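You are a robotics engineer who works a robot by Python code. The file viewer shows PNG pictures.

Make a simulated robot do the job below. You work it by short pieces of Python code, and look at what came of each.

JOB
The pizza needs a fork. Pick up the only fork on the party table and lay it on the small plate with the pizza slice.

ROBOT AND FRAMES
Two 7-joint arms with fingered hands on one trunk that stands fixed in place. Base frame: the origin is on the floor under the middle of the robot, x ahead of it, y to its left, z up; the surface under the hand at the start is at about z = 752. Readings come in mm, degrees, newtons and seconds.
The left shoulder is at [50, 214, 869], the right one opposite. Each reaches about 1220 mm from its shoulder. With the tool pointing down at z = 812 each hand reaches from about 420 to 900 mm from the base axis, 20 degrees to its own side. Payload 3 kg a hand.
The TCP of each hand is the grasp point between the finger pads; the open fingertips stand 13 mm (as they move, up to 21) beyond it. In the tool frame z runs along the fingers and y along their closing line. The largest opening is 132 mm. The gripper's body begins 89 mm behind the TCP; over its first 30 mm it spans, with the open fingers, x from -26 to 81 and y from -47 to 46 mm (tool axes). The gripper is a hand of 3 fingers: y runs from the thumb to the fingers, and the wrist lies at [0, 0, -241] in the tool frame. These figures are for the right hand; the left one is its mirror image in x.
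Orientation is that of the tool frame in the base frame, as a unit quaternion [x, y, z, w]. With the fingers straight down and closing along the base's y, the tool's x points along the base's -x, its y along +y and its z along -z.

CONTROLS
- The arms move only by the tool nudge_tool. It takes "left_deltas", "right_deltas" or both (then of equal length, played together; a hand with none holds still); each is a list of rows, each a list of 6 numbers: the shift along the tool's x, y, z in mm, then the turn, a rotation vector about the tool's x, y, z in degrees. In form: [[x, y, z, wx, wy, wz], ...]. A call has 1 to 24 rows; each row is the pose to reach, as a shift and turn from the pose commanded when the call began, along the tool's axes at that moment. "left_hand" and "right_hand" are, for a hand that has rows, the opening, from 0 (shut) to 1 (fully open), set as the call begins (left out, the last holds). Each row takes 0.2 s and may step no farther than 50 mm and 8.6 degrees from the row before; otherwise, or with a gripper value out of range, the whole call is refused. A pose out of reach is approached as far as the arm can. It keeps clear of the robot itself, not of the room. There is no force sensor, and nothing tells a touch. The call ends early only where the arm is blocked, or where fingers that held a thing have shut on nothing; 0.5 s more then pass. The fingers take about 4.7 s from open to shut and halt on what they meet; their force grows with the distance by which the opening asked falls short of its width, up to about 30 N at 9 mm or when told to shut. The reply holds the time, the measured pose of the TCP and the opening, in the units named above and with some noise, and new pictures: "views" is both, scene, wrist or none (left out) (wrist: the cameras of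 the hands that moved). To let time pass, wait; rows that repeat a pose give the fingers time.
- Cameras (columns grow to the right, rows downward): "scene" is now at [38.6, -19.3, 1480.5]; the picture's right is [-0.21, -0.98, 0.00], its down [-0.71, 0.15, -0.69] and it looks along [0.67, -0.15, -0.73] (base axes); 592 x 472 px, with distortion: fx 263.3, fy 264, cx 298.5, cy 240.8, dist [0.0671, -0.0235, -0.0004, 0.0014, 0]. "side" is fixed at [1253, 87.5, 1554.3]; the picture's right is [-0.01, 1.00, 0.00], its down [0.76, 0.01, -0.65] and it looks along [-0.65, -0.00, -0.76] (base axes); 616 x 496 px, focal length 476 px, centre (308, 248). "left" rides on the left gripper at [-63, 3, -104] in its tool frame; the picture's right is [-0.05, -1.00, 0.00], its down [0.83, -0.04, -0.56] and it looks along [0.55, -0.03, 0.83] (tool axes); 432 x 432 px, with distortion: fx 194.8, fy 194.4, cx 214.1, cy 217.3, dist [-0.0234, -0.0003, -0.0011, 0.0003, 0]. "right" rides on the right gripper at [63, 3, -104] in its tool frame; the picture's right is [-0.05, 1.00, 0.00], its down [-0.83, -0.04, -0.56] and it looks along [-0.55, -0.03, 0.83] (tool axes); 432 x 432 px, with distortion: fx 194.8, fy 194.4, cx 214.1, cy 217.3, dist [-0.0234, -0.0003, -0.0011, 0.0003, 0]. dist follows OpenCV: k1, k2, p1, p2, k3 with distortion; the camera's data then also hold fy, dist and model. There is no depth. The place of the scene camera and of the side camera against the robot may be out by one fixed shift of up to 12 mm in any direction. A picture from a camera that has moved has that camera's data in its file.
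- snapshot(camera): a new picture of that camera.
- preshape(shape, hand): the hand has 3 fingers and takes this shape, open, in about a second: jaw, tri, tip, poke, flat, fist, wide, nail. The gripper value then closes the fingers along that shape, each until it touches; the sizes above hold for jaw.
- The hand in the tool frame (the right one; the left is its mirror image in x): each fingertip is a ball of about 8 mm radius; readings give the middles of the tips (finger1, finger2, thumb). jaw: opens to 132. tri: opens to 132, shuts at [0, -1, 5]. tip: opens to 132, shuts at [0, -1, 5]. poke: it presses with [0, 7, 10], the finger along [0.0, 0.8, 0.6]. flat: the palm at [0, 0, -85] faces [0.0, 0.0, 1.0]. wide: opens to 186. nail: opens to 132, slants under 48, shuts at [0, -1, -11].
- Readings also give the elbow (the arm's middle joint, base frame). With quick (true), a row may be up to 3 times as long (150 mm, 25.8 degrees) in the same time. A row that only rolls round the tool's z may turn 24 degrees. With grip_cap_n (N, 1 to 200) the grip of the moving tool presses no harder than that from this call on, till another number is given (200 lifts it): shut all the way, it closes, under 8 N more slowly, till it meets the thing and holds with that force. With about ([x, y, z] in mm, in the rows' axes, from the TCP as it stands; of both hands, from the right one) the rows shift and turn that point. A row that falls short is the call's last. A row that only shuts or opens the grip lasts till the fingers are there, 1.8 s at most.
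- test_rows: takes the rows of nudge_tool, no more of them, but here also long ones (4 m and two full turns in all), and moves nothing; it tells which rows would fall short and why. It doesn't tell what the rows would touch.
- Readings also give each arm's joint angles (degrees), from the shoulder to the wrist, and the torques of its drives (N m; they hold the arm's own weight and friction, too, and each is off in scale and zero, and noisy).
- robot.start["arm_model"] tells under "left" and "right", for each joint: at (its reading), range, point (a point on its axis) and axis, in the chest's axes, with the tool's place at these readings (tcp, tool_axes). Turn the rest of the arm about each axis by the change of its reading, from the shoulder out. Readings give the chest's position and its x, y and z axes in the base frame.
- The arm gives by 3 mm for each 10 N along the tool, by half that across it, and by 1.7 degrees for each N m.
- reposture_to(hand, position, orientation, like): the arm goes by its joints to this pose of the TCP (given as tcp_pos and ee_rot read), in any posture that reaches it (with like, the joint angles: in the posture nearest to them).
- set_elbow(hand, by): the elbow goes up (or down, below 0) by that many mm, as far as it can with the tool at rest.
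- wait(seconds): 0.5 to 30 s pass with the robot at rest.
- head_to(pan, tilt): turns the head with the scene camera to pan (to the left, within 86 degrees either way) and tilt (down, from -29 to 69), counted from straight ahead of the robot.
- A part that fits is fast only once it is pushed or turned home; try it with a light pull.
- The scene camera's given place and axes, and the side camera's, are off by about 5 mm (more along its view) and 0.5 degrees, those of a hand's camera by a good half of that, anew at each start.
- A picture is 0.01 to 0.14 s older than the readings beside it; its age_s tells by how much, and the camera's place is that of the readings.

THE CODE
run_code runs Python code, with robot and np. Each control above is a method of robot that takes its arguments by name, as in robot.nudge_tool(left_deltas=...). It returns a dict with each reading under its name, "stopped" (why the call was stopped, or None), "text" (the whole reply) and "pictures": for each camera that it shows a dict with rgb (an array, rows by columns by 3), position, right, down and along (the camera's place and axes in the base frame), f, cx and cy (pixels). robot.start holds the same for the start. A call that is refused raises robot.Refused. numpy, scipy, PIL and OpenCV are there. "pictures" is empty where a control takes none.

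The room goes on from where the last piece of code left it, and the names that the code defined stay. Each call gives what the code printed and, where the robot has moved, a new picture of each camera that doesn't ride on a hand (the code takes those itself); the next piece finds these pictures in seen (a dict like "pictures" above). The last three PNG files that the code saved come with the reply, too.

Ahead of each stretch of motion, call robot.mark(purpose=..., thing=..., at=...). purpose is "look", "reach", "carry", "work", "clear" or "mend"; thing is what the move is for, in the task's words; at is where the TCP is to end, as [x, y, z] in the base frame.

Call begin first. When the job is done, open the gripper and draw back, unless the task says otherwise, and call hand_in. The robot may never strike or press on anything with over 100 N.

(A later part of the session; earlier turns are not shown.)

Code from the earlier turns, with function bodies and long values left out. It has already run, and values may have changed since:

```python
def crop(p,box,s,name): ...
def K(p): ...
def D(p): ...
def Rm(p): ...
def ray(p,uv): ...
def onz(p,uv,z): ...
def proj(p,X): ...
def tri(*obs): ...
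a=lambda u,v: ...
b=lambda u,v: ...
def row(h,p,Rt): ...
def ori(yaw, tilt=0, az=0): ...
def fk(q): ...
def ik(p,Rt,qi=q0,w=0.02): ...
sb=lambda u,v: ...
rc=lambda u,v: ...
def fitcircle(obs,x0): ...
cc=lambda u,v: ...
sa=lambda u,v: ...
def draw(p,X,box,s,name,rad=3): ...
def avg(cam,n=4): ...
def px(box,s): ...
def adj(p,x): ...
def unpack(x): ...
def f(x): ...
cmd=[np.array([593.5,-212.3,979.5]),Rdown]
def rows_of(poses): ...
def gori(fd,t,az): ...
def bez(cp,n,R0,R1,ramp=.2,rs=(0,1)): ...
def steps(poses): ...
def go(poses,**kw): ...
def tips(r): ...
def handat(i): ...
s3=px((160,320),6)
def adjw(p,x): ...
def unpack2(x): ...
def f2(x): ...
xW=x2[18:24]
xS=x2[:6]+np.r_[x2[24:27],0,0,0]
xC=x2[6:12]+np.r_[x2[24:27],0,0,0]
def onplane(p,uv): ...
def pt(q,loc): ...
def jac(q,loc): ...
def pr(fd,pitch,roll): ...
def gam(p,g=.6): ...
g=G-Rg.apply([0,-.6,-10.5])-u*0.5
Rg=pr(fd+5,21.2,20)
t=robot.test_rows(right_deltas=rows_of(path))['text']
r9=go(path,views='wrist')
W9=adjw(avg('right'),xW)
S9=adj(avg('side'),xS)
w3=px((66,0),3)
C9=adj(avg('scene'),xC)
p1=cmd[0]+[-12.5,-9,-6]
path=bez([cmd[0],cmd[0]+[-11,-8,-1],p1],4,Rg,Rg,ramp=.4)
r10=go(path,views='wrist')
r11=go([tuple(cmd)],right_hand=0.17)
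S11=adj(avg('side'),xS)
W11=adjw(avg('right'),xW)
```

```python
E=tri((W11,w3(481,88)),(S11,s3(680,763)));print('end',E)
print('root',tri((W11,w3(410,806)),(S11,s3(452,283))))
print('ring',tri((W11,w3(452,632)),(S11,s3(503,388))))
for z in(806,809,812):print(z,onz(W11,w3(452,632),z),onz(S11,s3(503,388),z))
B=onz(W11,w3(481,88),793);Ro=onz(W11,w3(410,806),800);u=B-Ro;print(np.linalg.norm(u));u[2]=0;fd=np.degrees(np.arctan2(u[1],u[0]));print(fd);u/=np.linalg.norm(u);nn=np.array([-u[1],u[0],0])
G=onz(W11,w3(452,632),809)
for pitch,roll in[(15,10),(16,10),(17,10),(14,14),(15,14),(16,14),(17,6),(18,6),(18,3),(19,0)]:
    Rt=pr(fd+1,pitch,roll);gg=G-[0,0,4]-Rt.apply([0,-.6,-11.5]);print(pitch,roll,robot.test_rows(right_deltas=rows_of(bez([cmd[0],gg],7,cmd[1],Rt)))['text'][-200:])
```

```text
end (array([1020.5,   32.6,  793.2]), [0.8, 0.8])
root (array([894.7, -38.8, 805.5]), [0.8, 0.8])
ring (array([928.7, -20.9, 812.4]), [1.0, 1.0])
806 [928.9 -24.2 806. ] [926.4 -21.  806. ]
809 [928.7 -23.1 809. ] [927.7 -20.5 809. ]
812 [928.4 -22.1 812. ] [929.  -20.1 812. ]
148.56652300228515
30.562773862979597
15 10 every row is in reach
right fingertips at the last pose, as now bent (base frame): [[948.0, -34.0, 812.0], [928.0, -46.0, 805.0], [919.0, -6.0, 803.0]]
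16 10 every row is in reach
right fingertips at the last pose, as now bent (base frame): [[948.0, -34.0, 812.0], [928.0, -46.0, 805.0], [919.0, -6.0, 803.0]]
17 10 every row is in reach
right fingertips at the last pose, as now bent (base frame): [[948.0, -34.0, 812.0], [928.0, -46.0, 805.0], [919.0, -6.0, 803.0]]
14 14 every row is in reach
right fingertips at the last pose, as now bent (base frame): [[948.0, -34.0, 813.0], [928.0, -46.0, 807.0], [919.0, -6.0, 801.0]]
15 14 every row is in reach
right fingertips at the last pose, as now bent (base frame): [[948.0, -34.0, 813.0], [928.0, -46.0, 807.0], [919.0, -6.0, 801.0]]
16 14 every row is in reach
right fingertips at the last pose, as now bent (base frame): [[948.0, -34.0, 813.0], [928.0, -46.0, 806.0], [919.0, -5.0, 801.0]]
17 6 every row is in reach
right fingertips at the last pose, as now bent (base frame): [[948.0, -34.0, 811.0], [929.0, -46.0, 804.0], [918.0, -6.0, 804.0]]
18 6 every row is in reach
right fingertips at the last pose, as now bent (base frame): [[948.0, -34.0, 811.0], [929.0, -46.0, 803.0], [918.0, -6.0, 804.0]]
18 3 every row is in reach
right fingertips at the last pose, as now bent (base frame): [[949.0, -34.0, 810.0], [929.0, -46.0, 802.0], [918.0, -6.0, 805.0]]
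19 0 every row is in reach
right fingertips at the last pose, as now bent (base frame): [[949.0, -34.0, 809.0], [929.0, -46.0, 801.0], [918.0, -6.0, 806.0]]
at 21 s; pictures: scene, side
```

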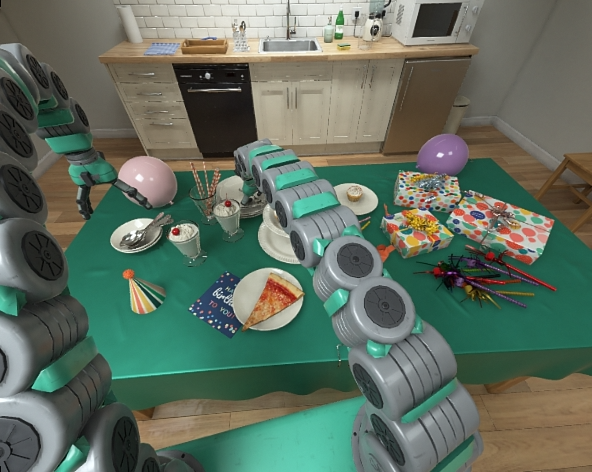

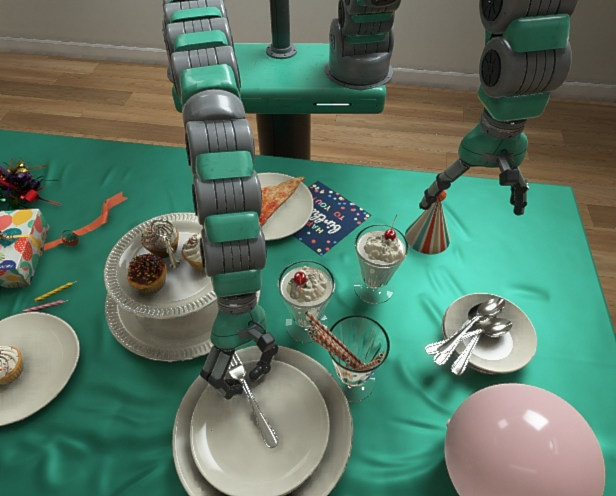

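```python
G=np.array([928.6,-22.0,806.2])+u*1.5
for pitch,roll in[(13.5,11),(14,11),(14.5,11),(15,11),(15.5,11),(16,11)]:
    Rg=pr(fd+1.5,pitch,roll);g=G-Rg.apply([0,-.8,-11.7]);path=bez([cmd[0],g],6,cmd[1],Rg,ramp=.4,rs=(0,.9))
    t=robot.test_rows(right_deltas=rows_of(path+[(g+[1,0,-1],Rg)]))['text']
    if t.startswith('every'):break
print(pitch,roll,t);assert t.startswith('every')
robot.mark(purpose='mend',thing='the fork',at=list(map(float,g)))
r12=go(path,right_hand=0.13);print(tips(r12))
S12=adj(avg('side'),xS);W12=adjw(avg('right'),xW)
draw(gam(W12),np.vstack([G,tips(r12)]),(66,0,366,380),3,'a.png')
draw(gam(S12),np.vstack([G,tips(r12)]),(160,320,330,480),6,'b.png')
draw(gam(W12),None,(150,160,290,280),8,'c.png')
```

```text
16 11 every row is in reach
right fingertips at the last pose, as now bent (base frame): [[950.0, -32.0, 812.0], [931.0, -44.0, 805.0], [921.0, -4.0, 802.0]]
stopped None
clock: 23.4
right_tcp_pos: [931.9, -22.4, 796.9]
right_ee_rot: [0.95, 0.262, 0.161, 0.055]
right_finger_gap: 16.9
right_shape: nail
right_fingertips: [[12.0, 17.0, -11.3], [-11.9, 16.4, -11.5], [0.3, -16.8, -12.6]]
right_joint angles: [-14.1, 31.7, -0.3, -5.3, -6.0, 29.1, 73.2]
right_joint torques: [1.24, -27.47, 2.11, -5.12, -0.07, -0.25, -0.04]
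right_elbow: [592.8, -73.1, 1052.3]
right joints allow a turn about the tool's z of: [100.0, -240.0]
err [-2.2 -0.3  1.6] [-0.2  0.2 -0.3]
[[946.  -30.6 814.1]
 [926.3 -42.4 807.5]
 [919.9  -7.6 805.7]]
at 23 s; pictures: scene, side, a.png, b.png, c.png
```

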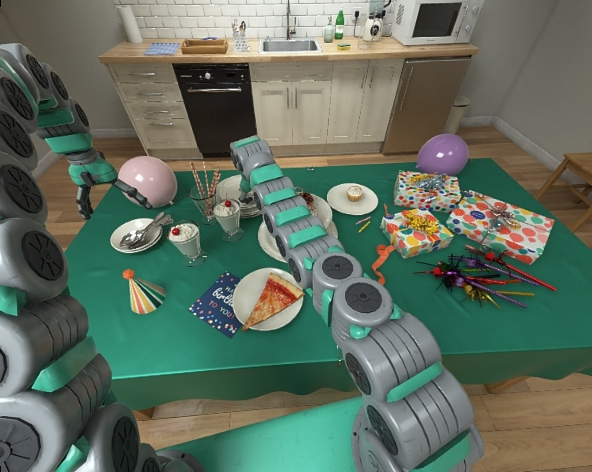

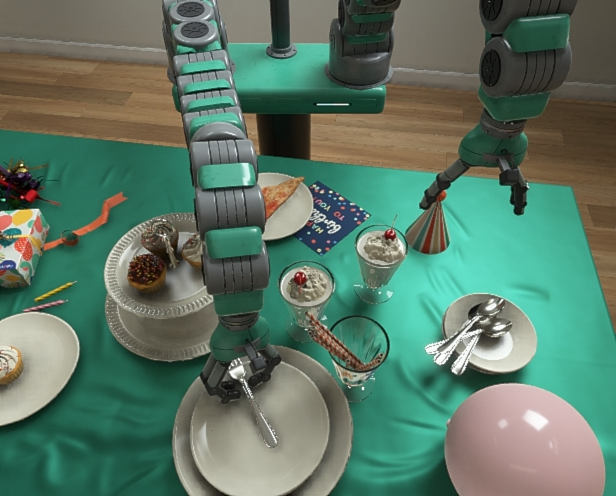

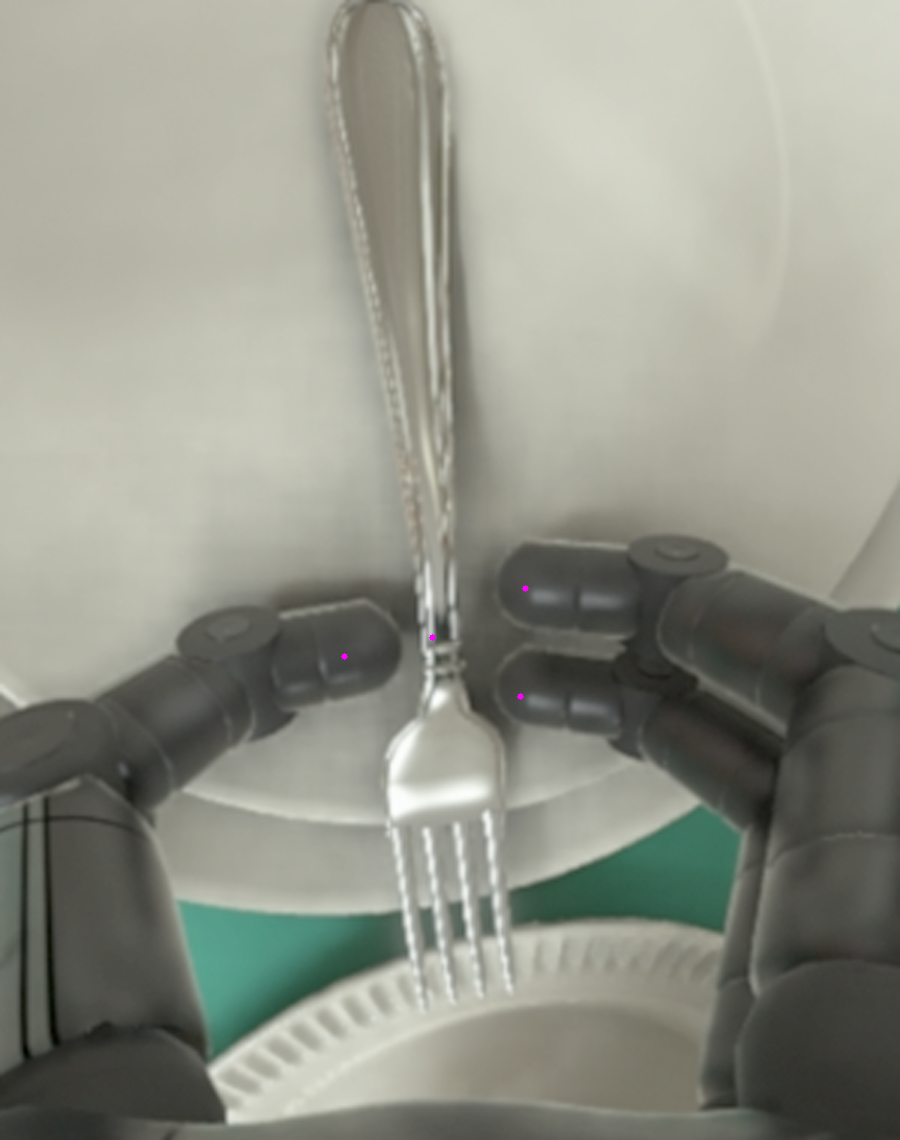

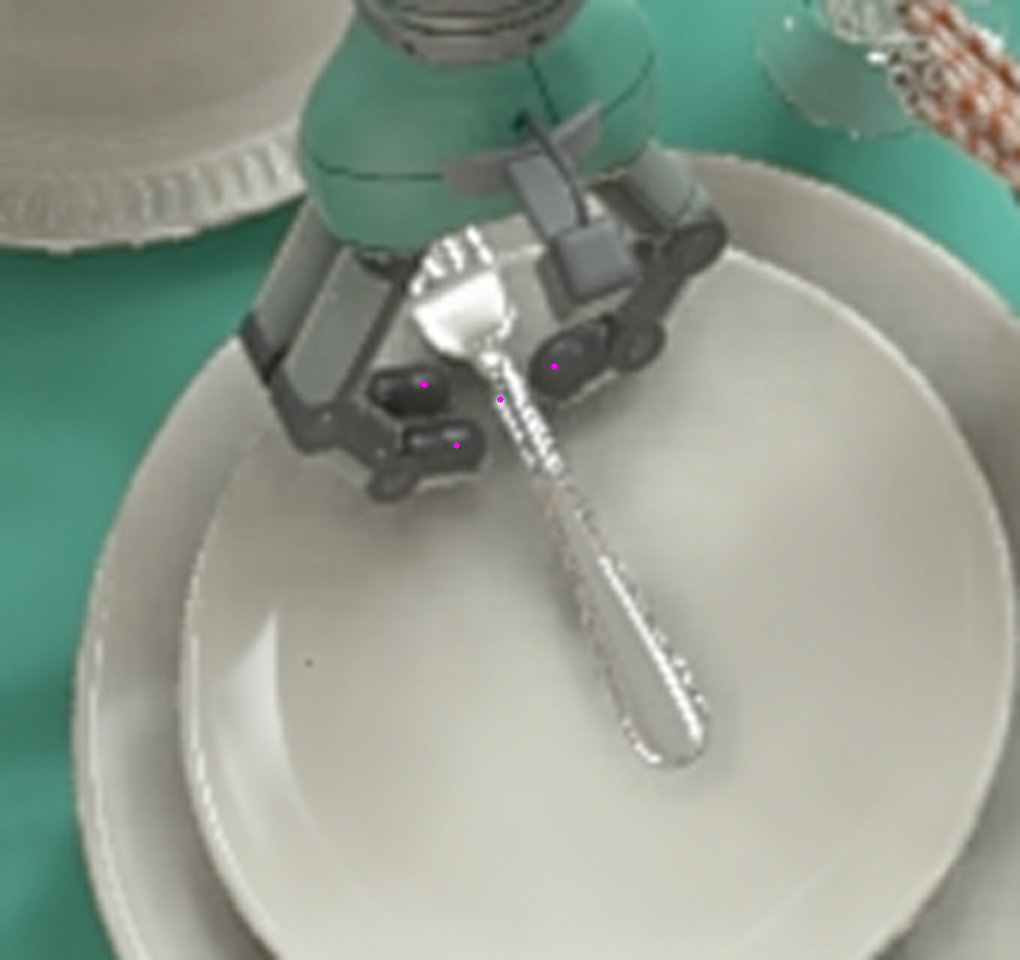

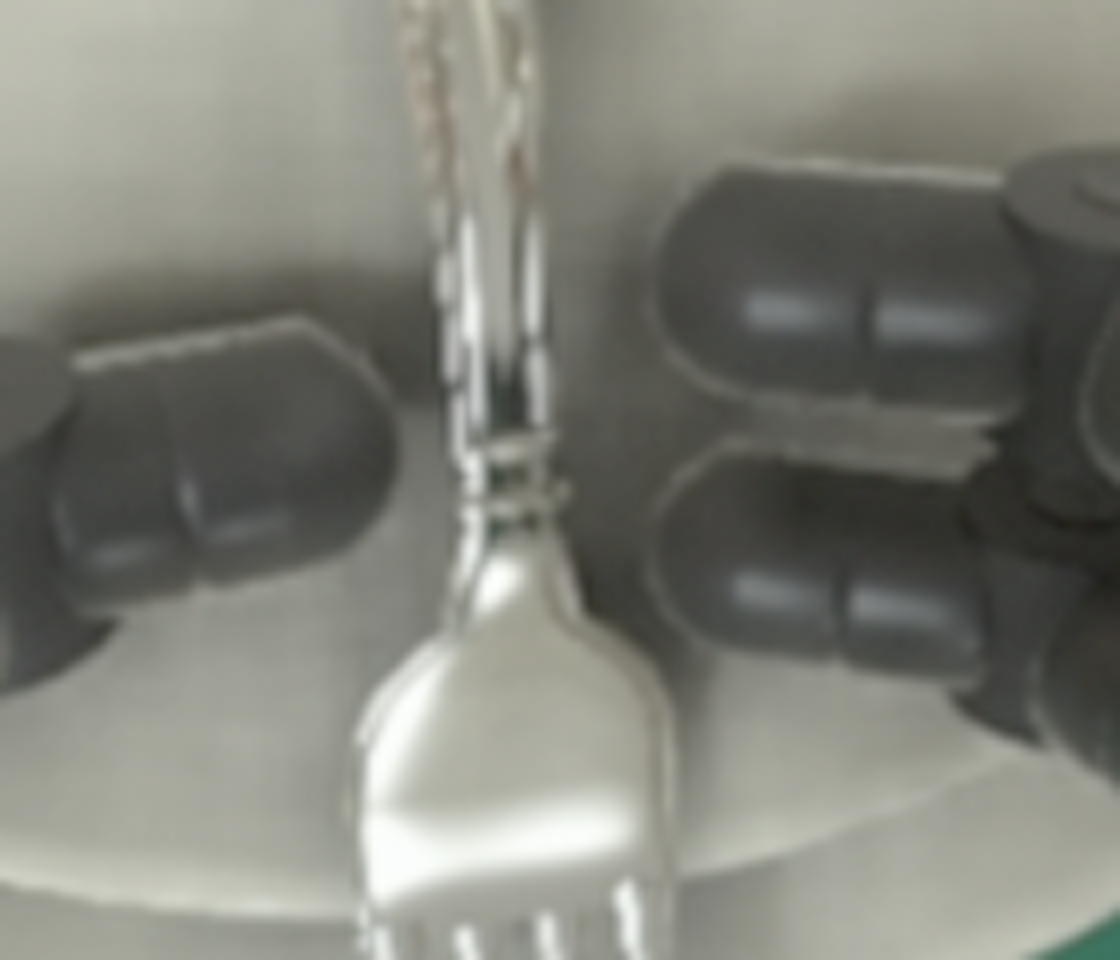

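```python
g3=g-1.5*u+nn*0.8+[0,0,-1.0]
t=robot.test_rows(right_deltas=rows_of([(g3,Rg)]))['text'];print(t)
r13=go([(g3,Rg)]*4,right_hand=0,grip_cap_n=6);print(tips(r13))
S13=adj(avg('side'),xS);W13=adjw(avg('right'),xW)
def nowtips():
    t=robot.test_rows(right_deltas=[[0]*6]);tp=np.array(t['right fingertips at the last pose, as now bent (base frame)']);return cmd[1].inv().apply(tp-cmd[0])
print(nowtips())
draw(gam(W13),None,(66,0,366,380),3,'a.png')
draw(gam(S13),None,(160,320,330,480),6,'b.png')
draw(gam(W13),None,(150,160,290,280),8,'c.png')
```

```text
every row is in reach
right fingertips at the last pose, as now bent (base frame): [[945.0, -31.0, 812.0], [926.0, -43.0, 805.0], [919.0, -8.0, 803.0]]
stopped None
clock: 24.7
right_tcp_pos: [932.4, -21.8, 794.9]
right_ee_rot: [0.95, 0.262, 0.16, 0.055]
right_finger_gap: 1.5
right_shape: nail
right_fingertips: [[12.6, 7.3, -12.3], [-11.2, 6.8, -11.8], [-0.1, -9.5, -13.2]]
right_joint angles: [-13.2, 30.7, -0.9, -3.4, -6.1, 27.7, 73.9]
right_joint torques: [1.18, -26.14, 1.59, -5.99, -0.02, -0.28, -0.06]
right_elbow: [593.9, -75.7, 1069.1]
right joints allow a turn about the tool's z of: [100.0, -240.0]
err [-0.   0.4  0.6] [-0.2  0.  -0.3]
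[[942.  -21.3 811.3]
 [922.6 -33.2 804.2]
 [923.4 -13.4 805.5]]
[[ 10.9   6.5 -13.3]
 [-13.5   6.  -13. ]
 [ -1.1  -9.9 -14.6]]
at 25 s; pictures: scene, side, a.png, b.png, c.png
```

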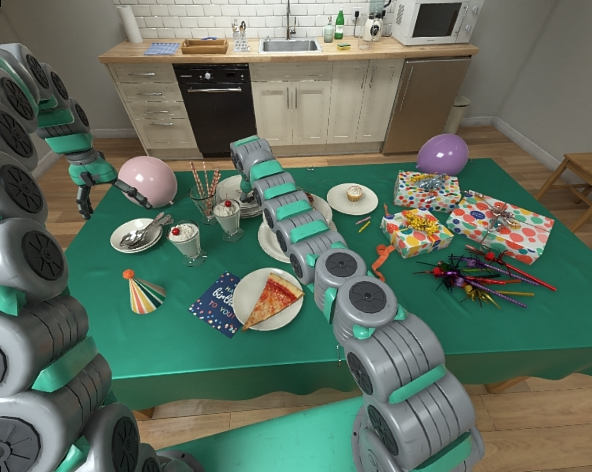

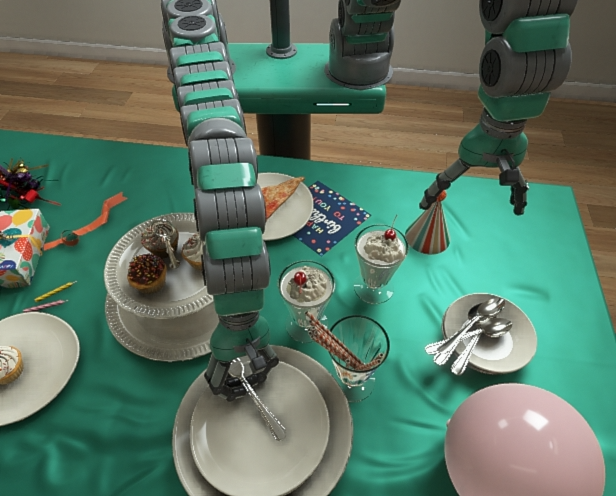

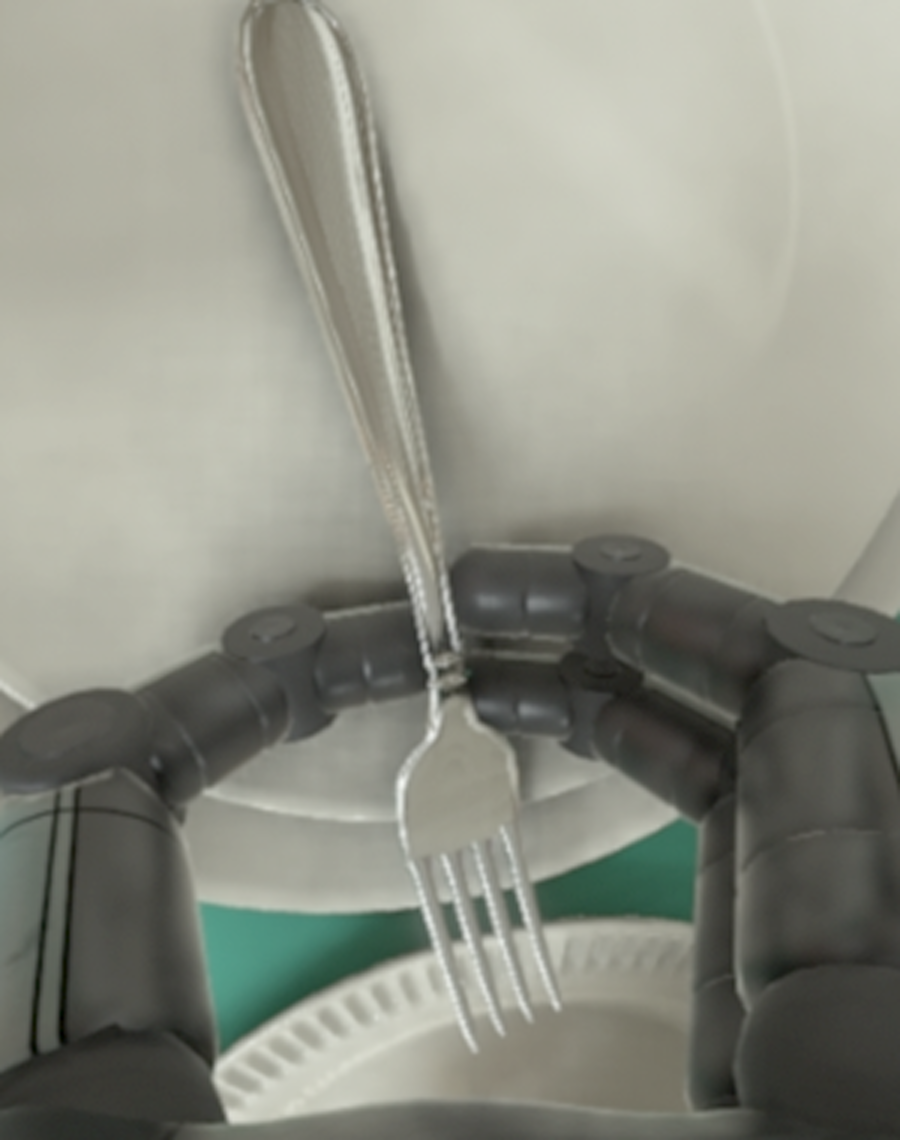

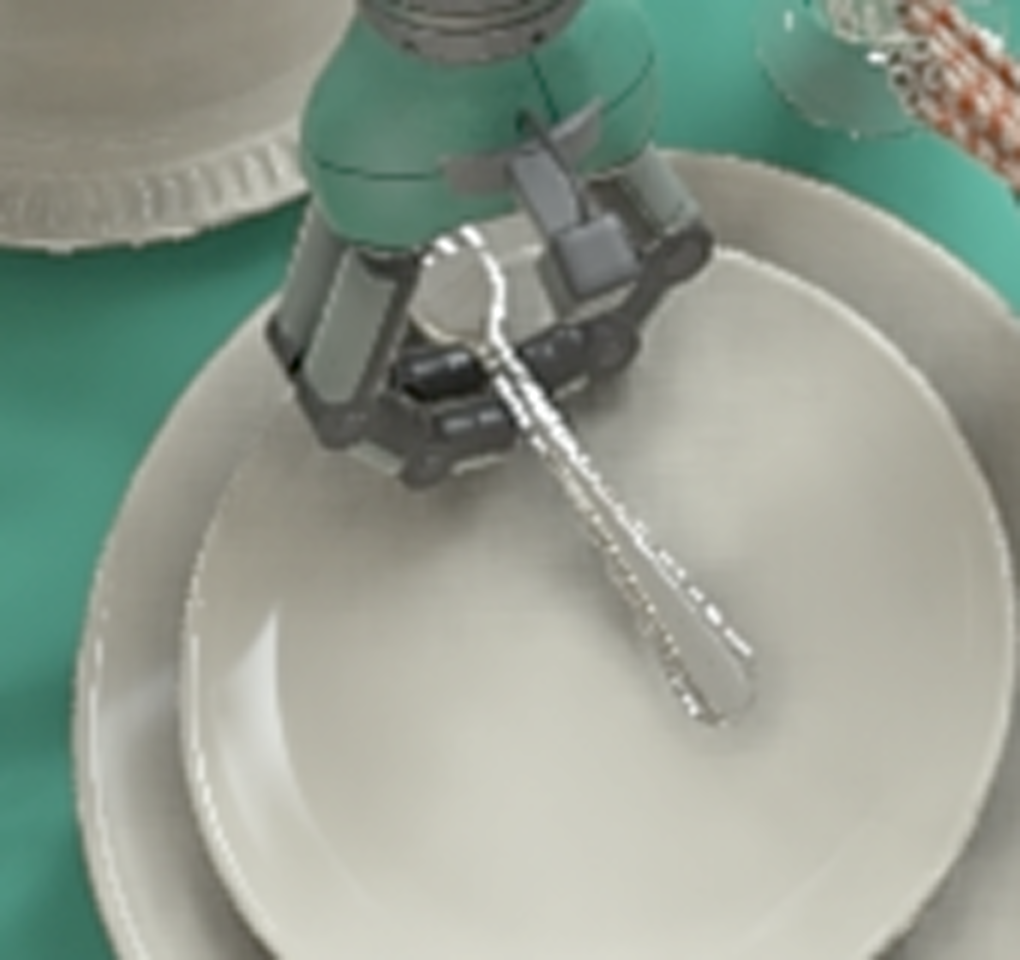

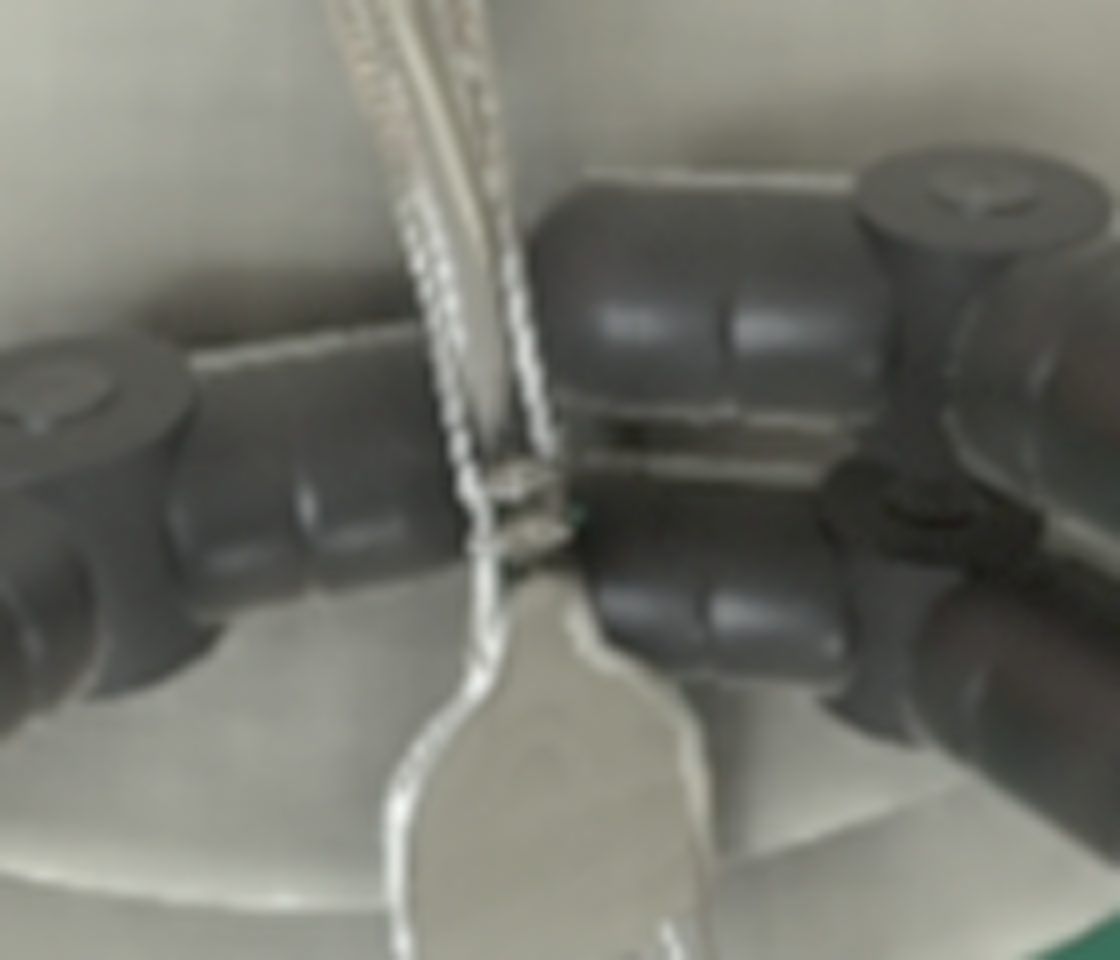

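```python
print(np.mean([nowtips() for i in range(3)],0))
S14=adj(avg('side'),xS);W14=adjw(avg('right'),xW)
print(np.mean([nowtips() for i in range(3)],0))
draw(gam(W14),None,(66,0,366,380),3,'a.png')
draw(gam(S14),None,(160,320,330,480),6,'b.png')
draw(gam(W14,.45),None,(150,160,290,280),8,'c.png')
```

```text
[[ 10.9   6.5 -13.3]
 [-13.5   6.  -13. ]
 [ -1.1  -9.9 -14.6]]
[[ 10.9   6.5 -13.3]
 [-13.5   6.  -13. ]
 [ -1.1  -9.9 -14.6]]
at 25 s; pictures: scene, side, a.png, b.png, c.png
```

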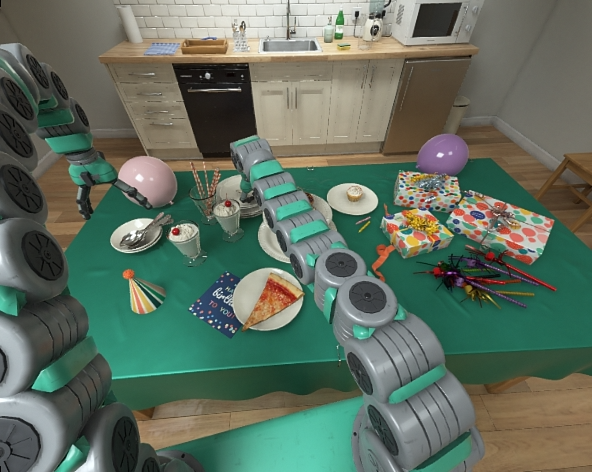

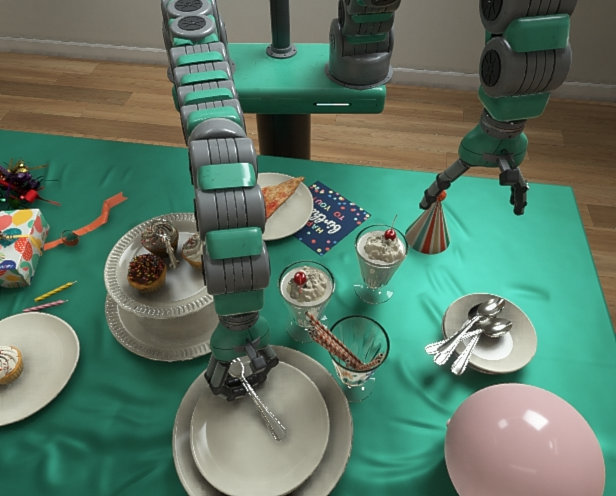

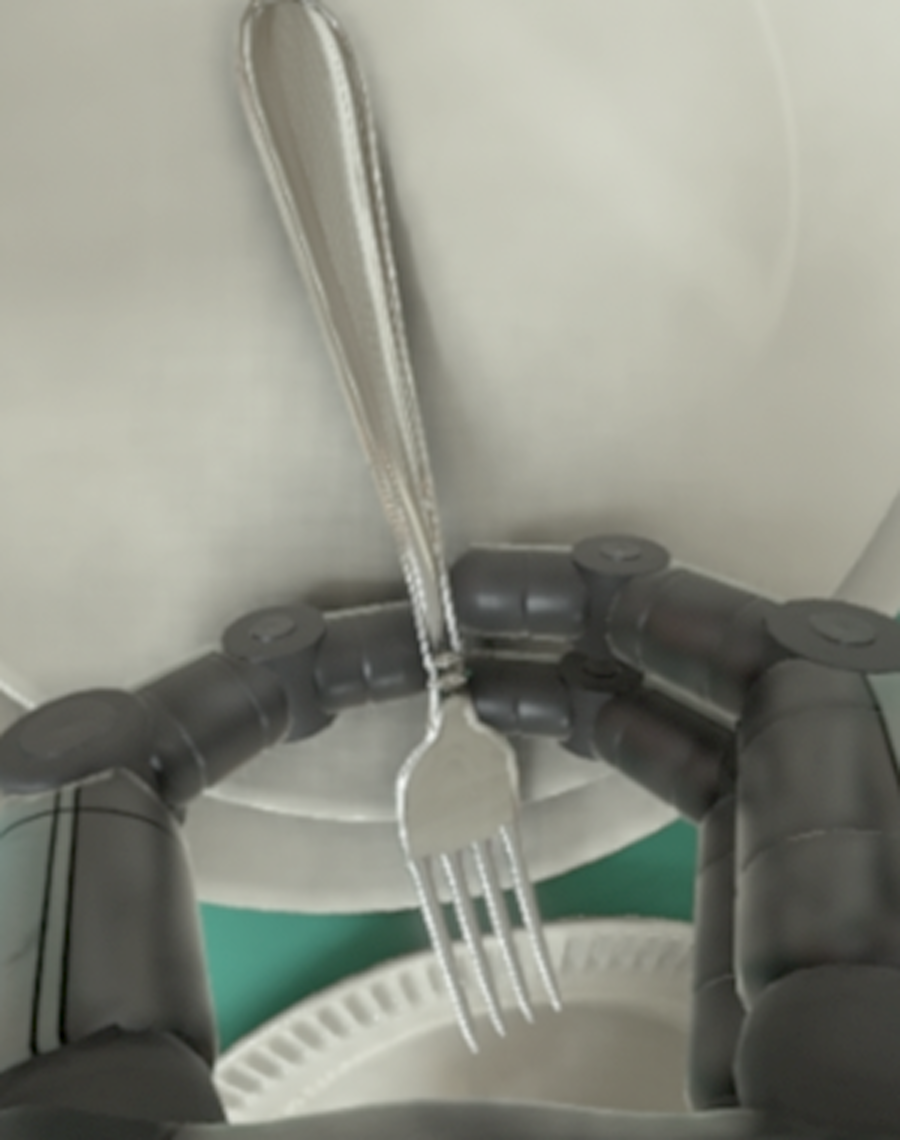

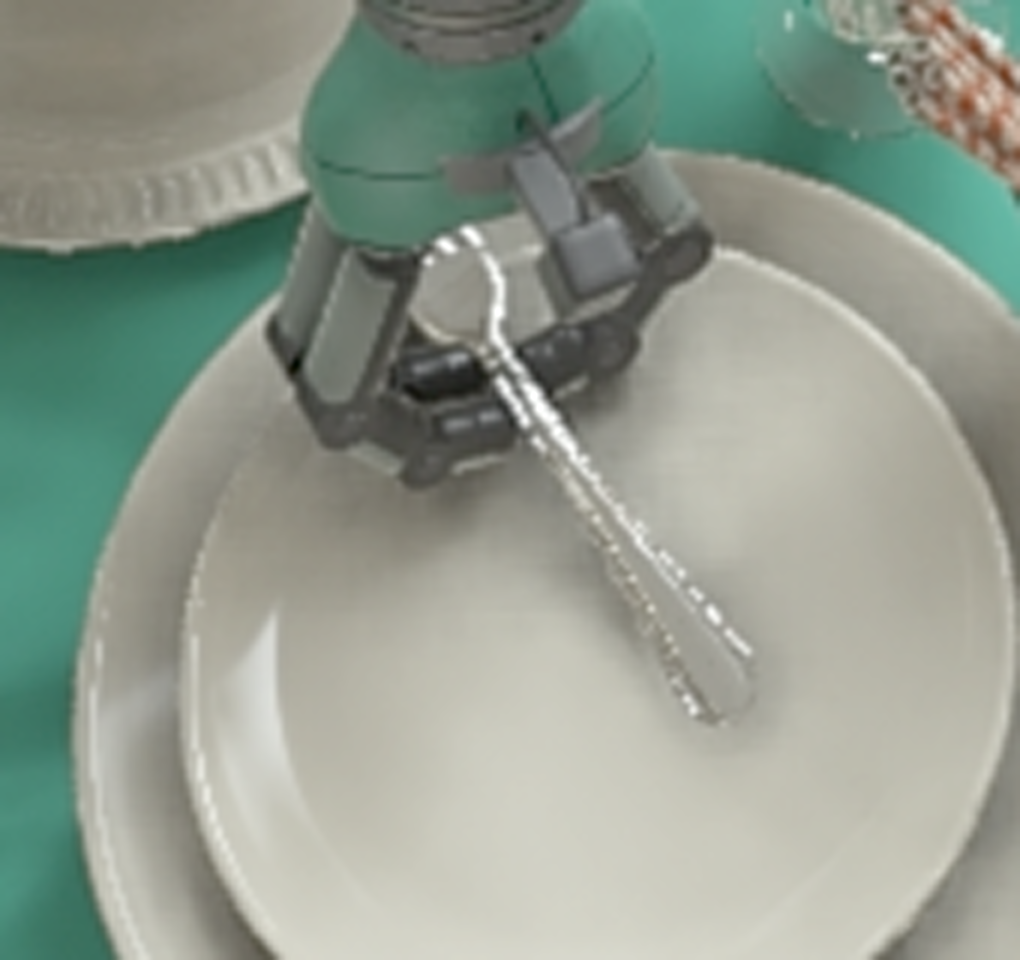

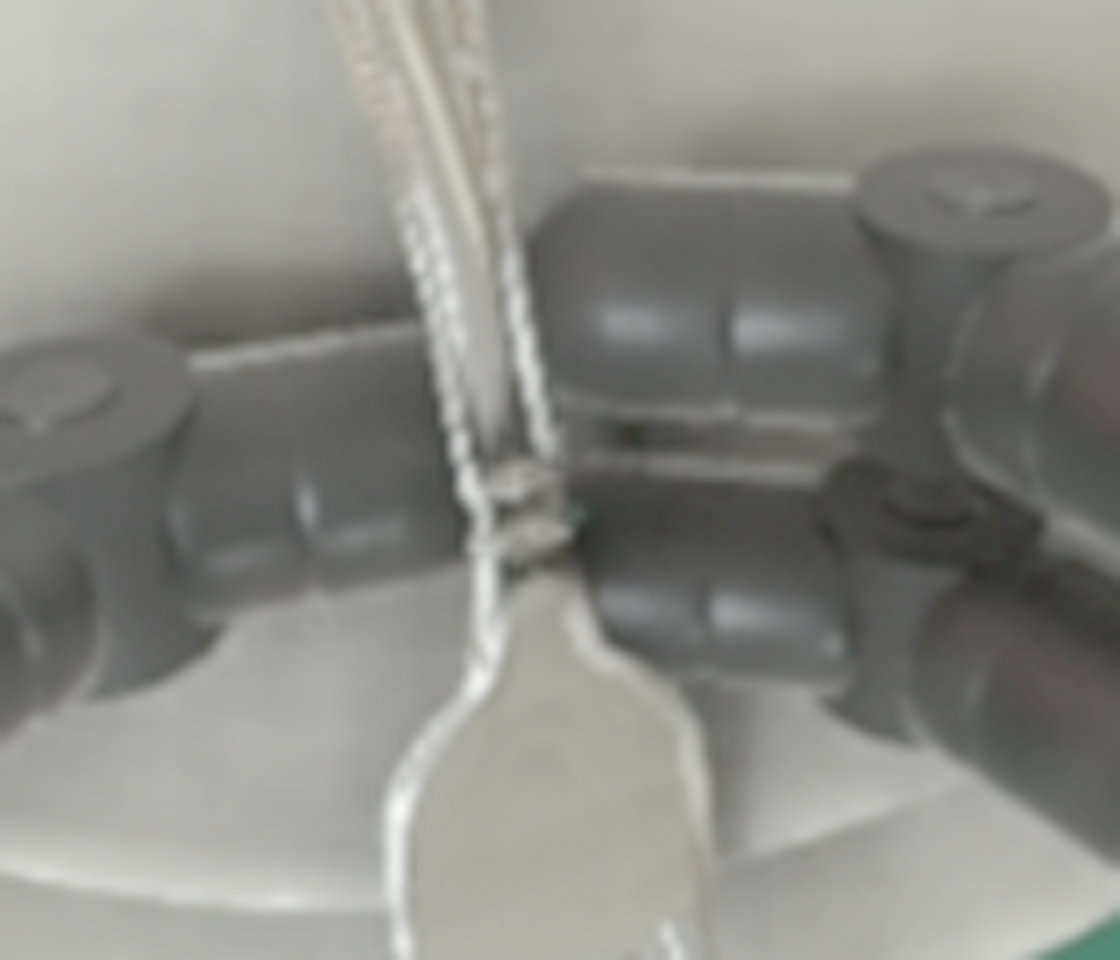

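```python
loc=np.array([0,-1,-12.5]);Gc=cmd[0]+cmd[1].apply(loc)
for pitch in (12.5,13,13.5,14,15,16):
    Rg=pr(47,pitch,15);g=Gc+[-1,0,-.5]-Rg.apply(loc);path=bez([cmd[0],g],6,cmd[1],Rg,ramp=.4)
    t=robot.test_rows(right_deltas=rows_of(path+[(g+[2,0,-1],Rg)]))['text']
    if t.startswith('every'):break
print(pitch,t);assert t.startswith('every')
robot.mark(purpose='mend',thing='the fork',at=list(map(float,g)))
r15=go(path,views='wrist');print(tips(r15))
S15=adj(avg('side'),xS);W15=adjw(avg('right'),xW)
draw(gam(W15),None,(66,0,366,380),3,'a.png')
draw(gam(S15),None,(160,320,330,480),6,'b.png')
draw(gam(W15,.45),None,(150,160,290,280),8,'c.png')
```

```text
12.5 every row is in reach
right fingertips at the last pose, as now bent (base frame): [[941.0, -18.0, 810.0], [924.0, -35.0, 804.0], [922.0, -16.0, 804.0]]
stopped None
clock: 26.4
right_tcp_pos: [930.3, -22.7, 794.9]
right_ee_rot: [0.908, 0.383, 0.152, 0.078]
right_finger_gap: 0.1
right_shape: nail
right_fingertips: [[11.6, 4.5, -10.6], [-11.8, 3.7, -10.9], [0.2, -8.3, -12.8]]
right_joint angles: [-10.2, 30.2, -3.0, -2.6, -7.0, 27.1, 60.6]
right_joint torques: [0.87, -28.59, 2.18, -6.57, 0.01, -0.29, 0.09]
right_elbow: [593.5, -78.7, 1072.6]
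right joints allow a turn about the tool's z of: [110.0, -230.0]
err [-1.4 -0.6  1. ] [-0.2  0.1 -0.4]
[[937.4 -17.2 808.6]
 [921.3 -33.5 803.6]
 [920.6 -16.5 804.9]]
at 26 s; pictures: scene, side, a.png, b.png, c.png
```

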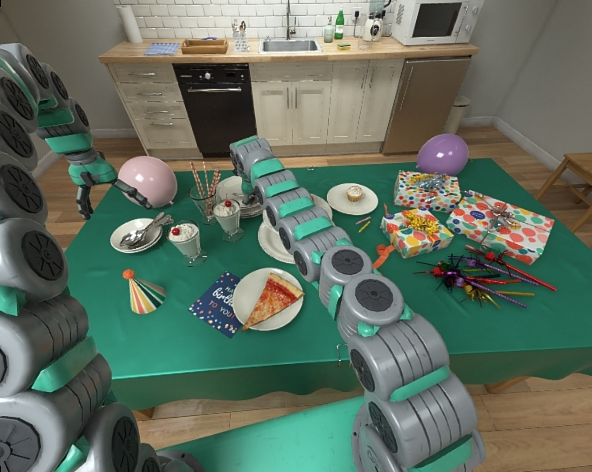

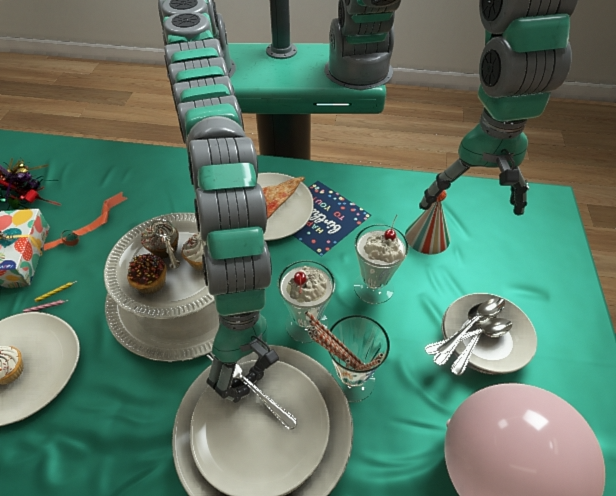

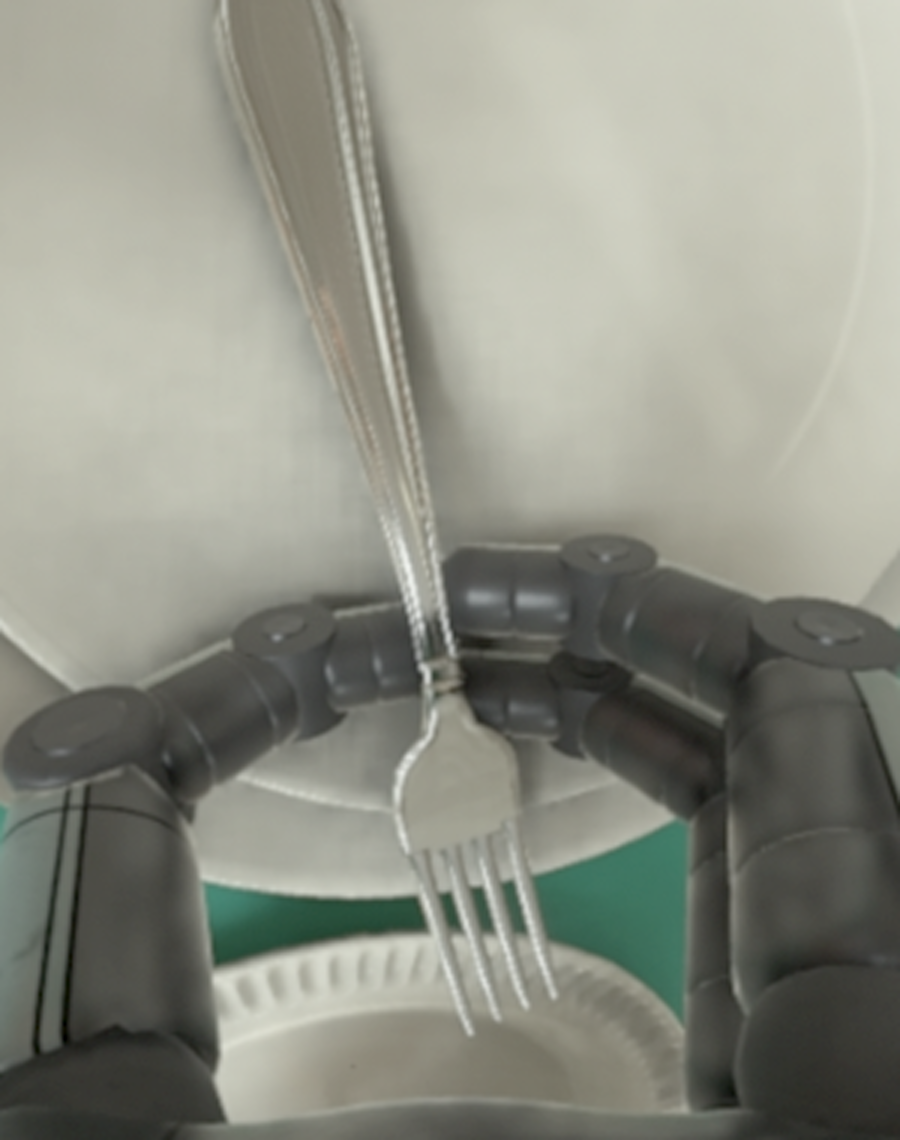

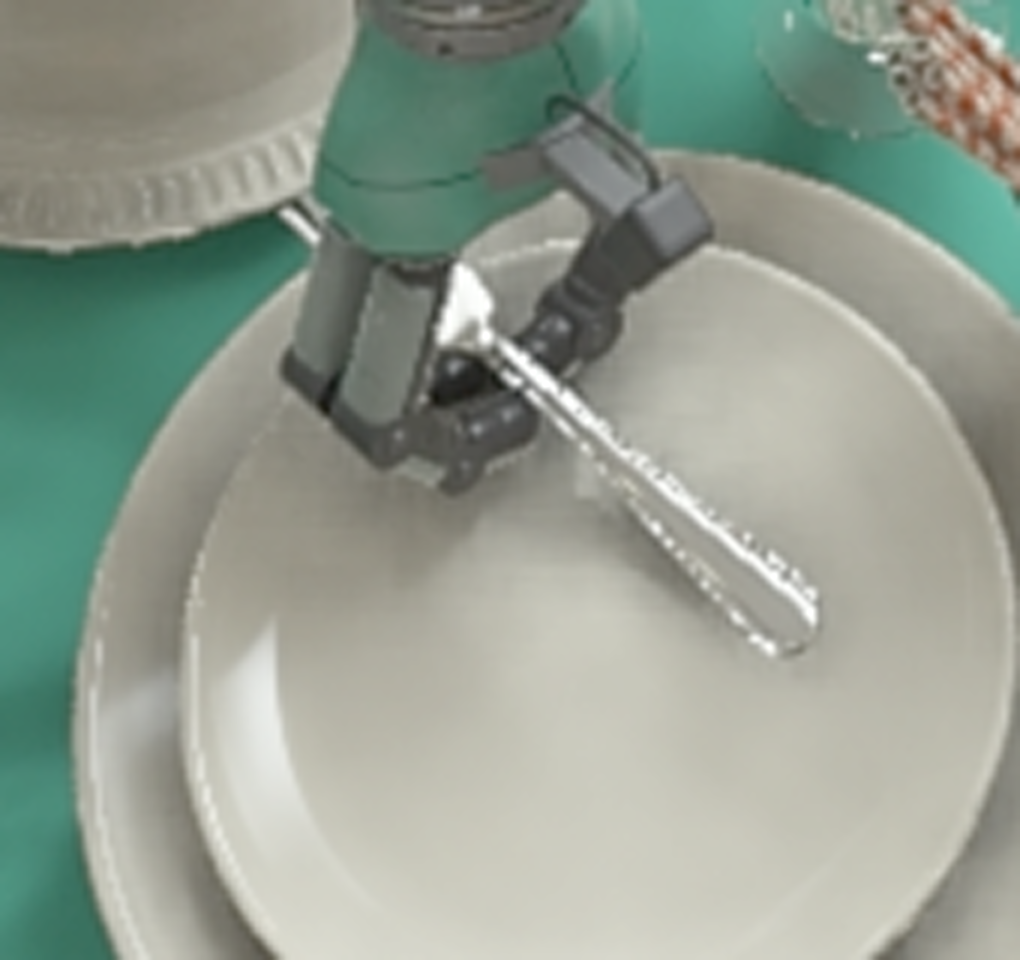

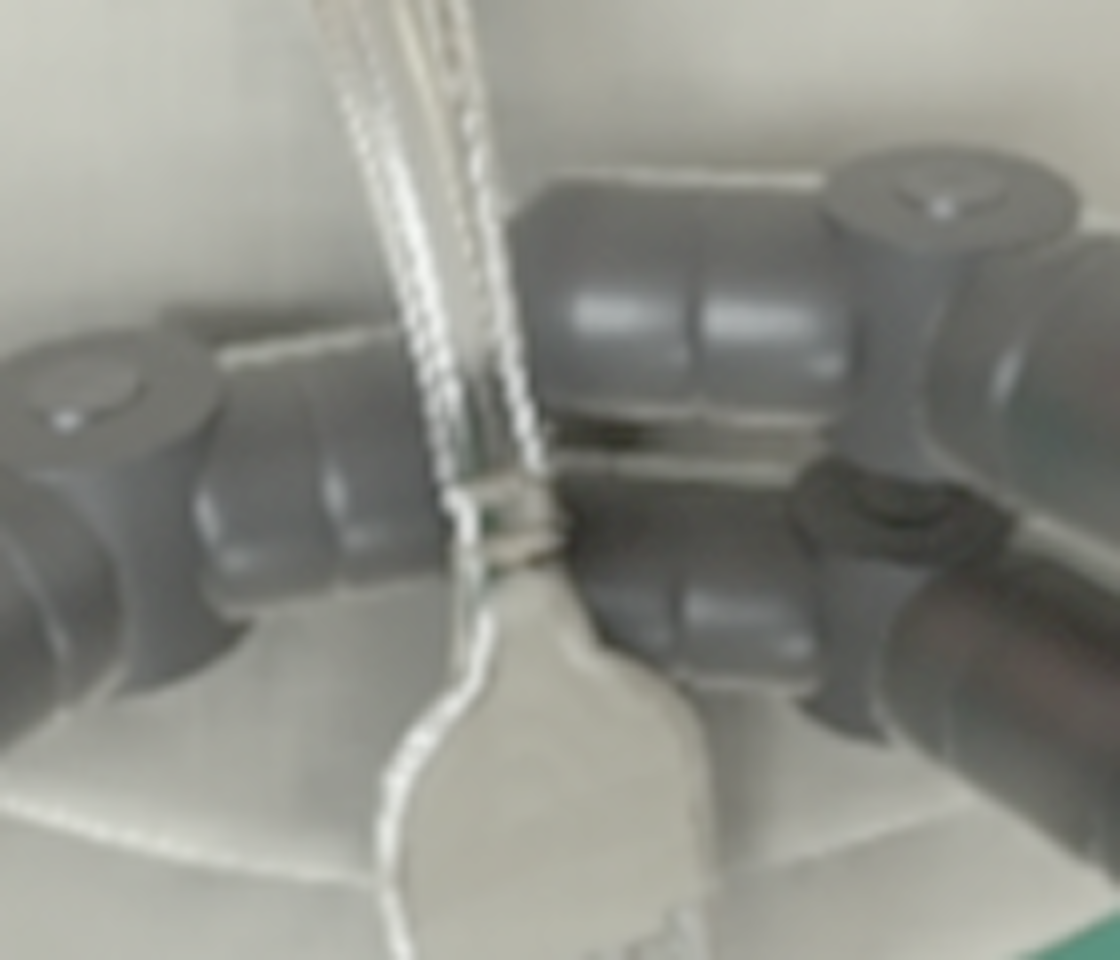

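```python
u=np.array([np.cos(np.radians(53)),np.sin(np.radians(53)),0])
r16=go([(cmd[0]+2.5*u,Rg)]*3,right_hand=0.13);print(tips(r16))
S16=adj(avg('side'),xS);W16=adjw(avg('right'),xW)
draw(gam(W16),None,(66,0,366,380),3,'a.png')
draw(gam(S16),None,(160,320,330,480),6,'b.png')
draw(gam(W16),None,(150,160,290,280),8,'c.png')
```

```text
stopped None
clock: 27.5
right_tcp_pos: [931.9, -20.6, 796.0]
right_ee_rot: [0.909, 0.381, 0.152, 0.078]
right_finger_gap: 16.4
right_shape: nail
right_fingertips: [[12.1, 16.4, -11.6], [-11.6, 15.7, -10.8], [0.0, -17.7, -11.5]]
right_joint angles: [-10.8, 31.1, -2.7, -4.2, -7.0, 28.3, 60.1]
right_joint torques: [-0.52, -18.67, 1.23, 1.31, 0.36, 1.58, -0.02]
right_elbow: [590.0, -79.3, 1061.0]
right joints allow a turn about the tool's z of: [110.0, -230.0]
err [-1.3 -0.5  2.1] [-0.3  0.1 -0.2]
[[947.  -23.1 813.8]
 [931.1 -39.6 807.7]
 [916.2  -8.  802.3]]
at 28 s; pictures: scene, side, a.png, b.png, c.png
```

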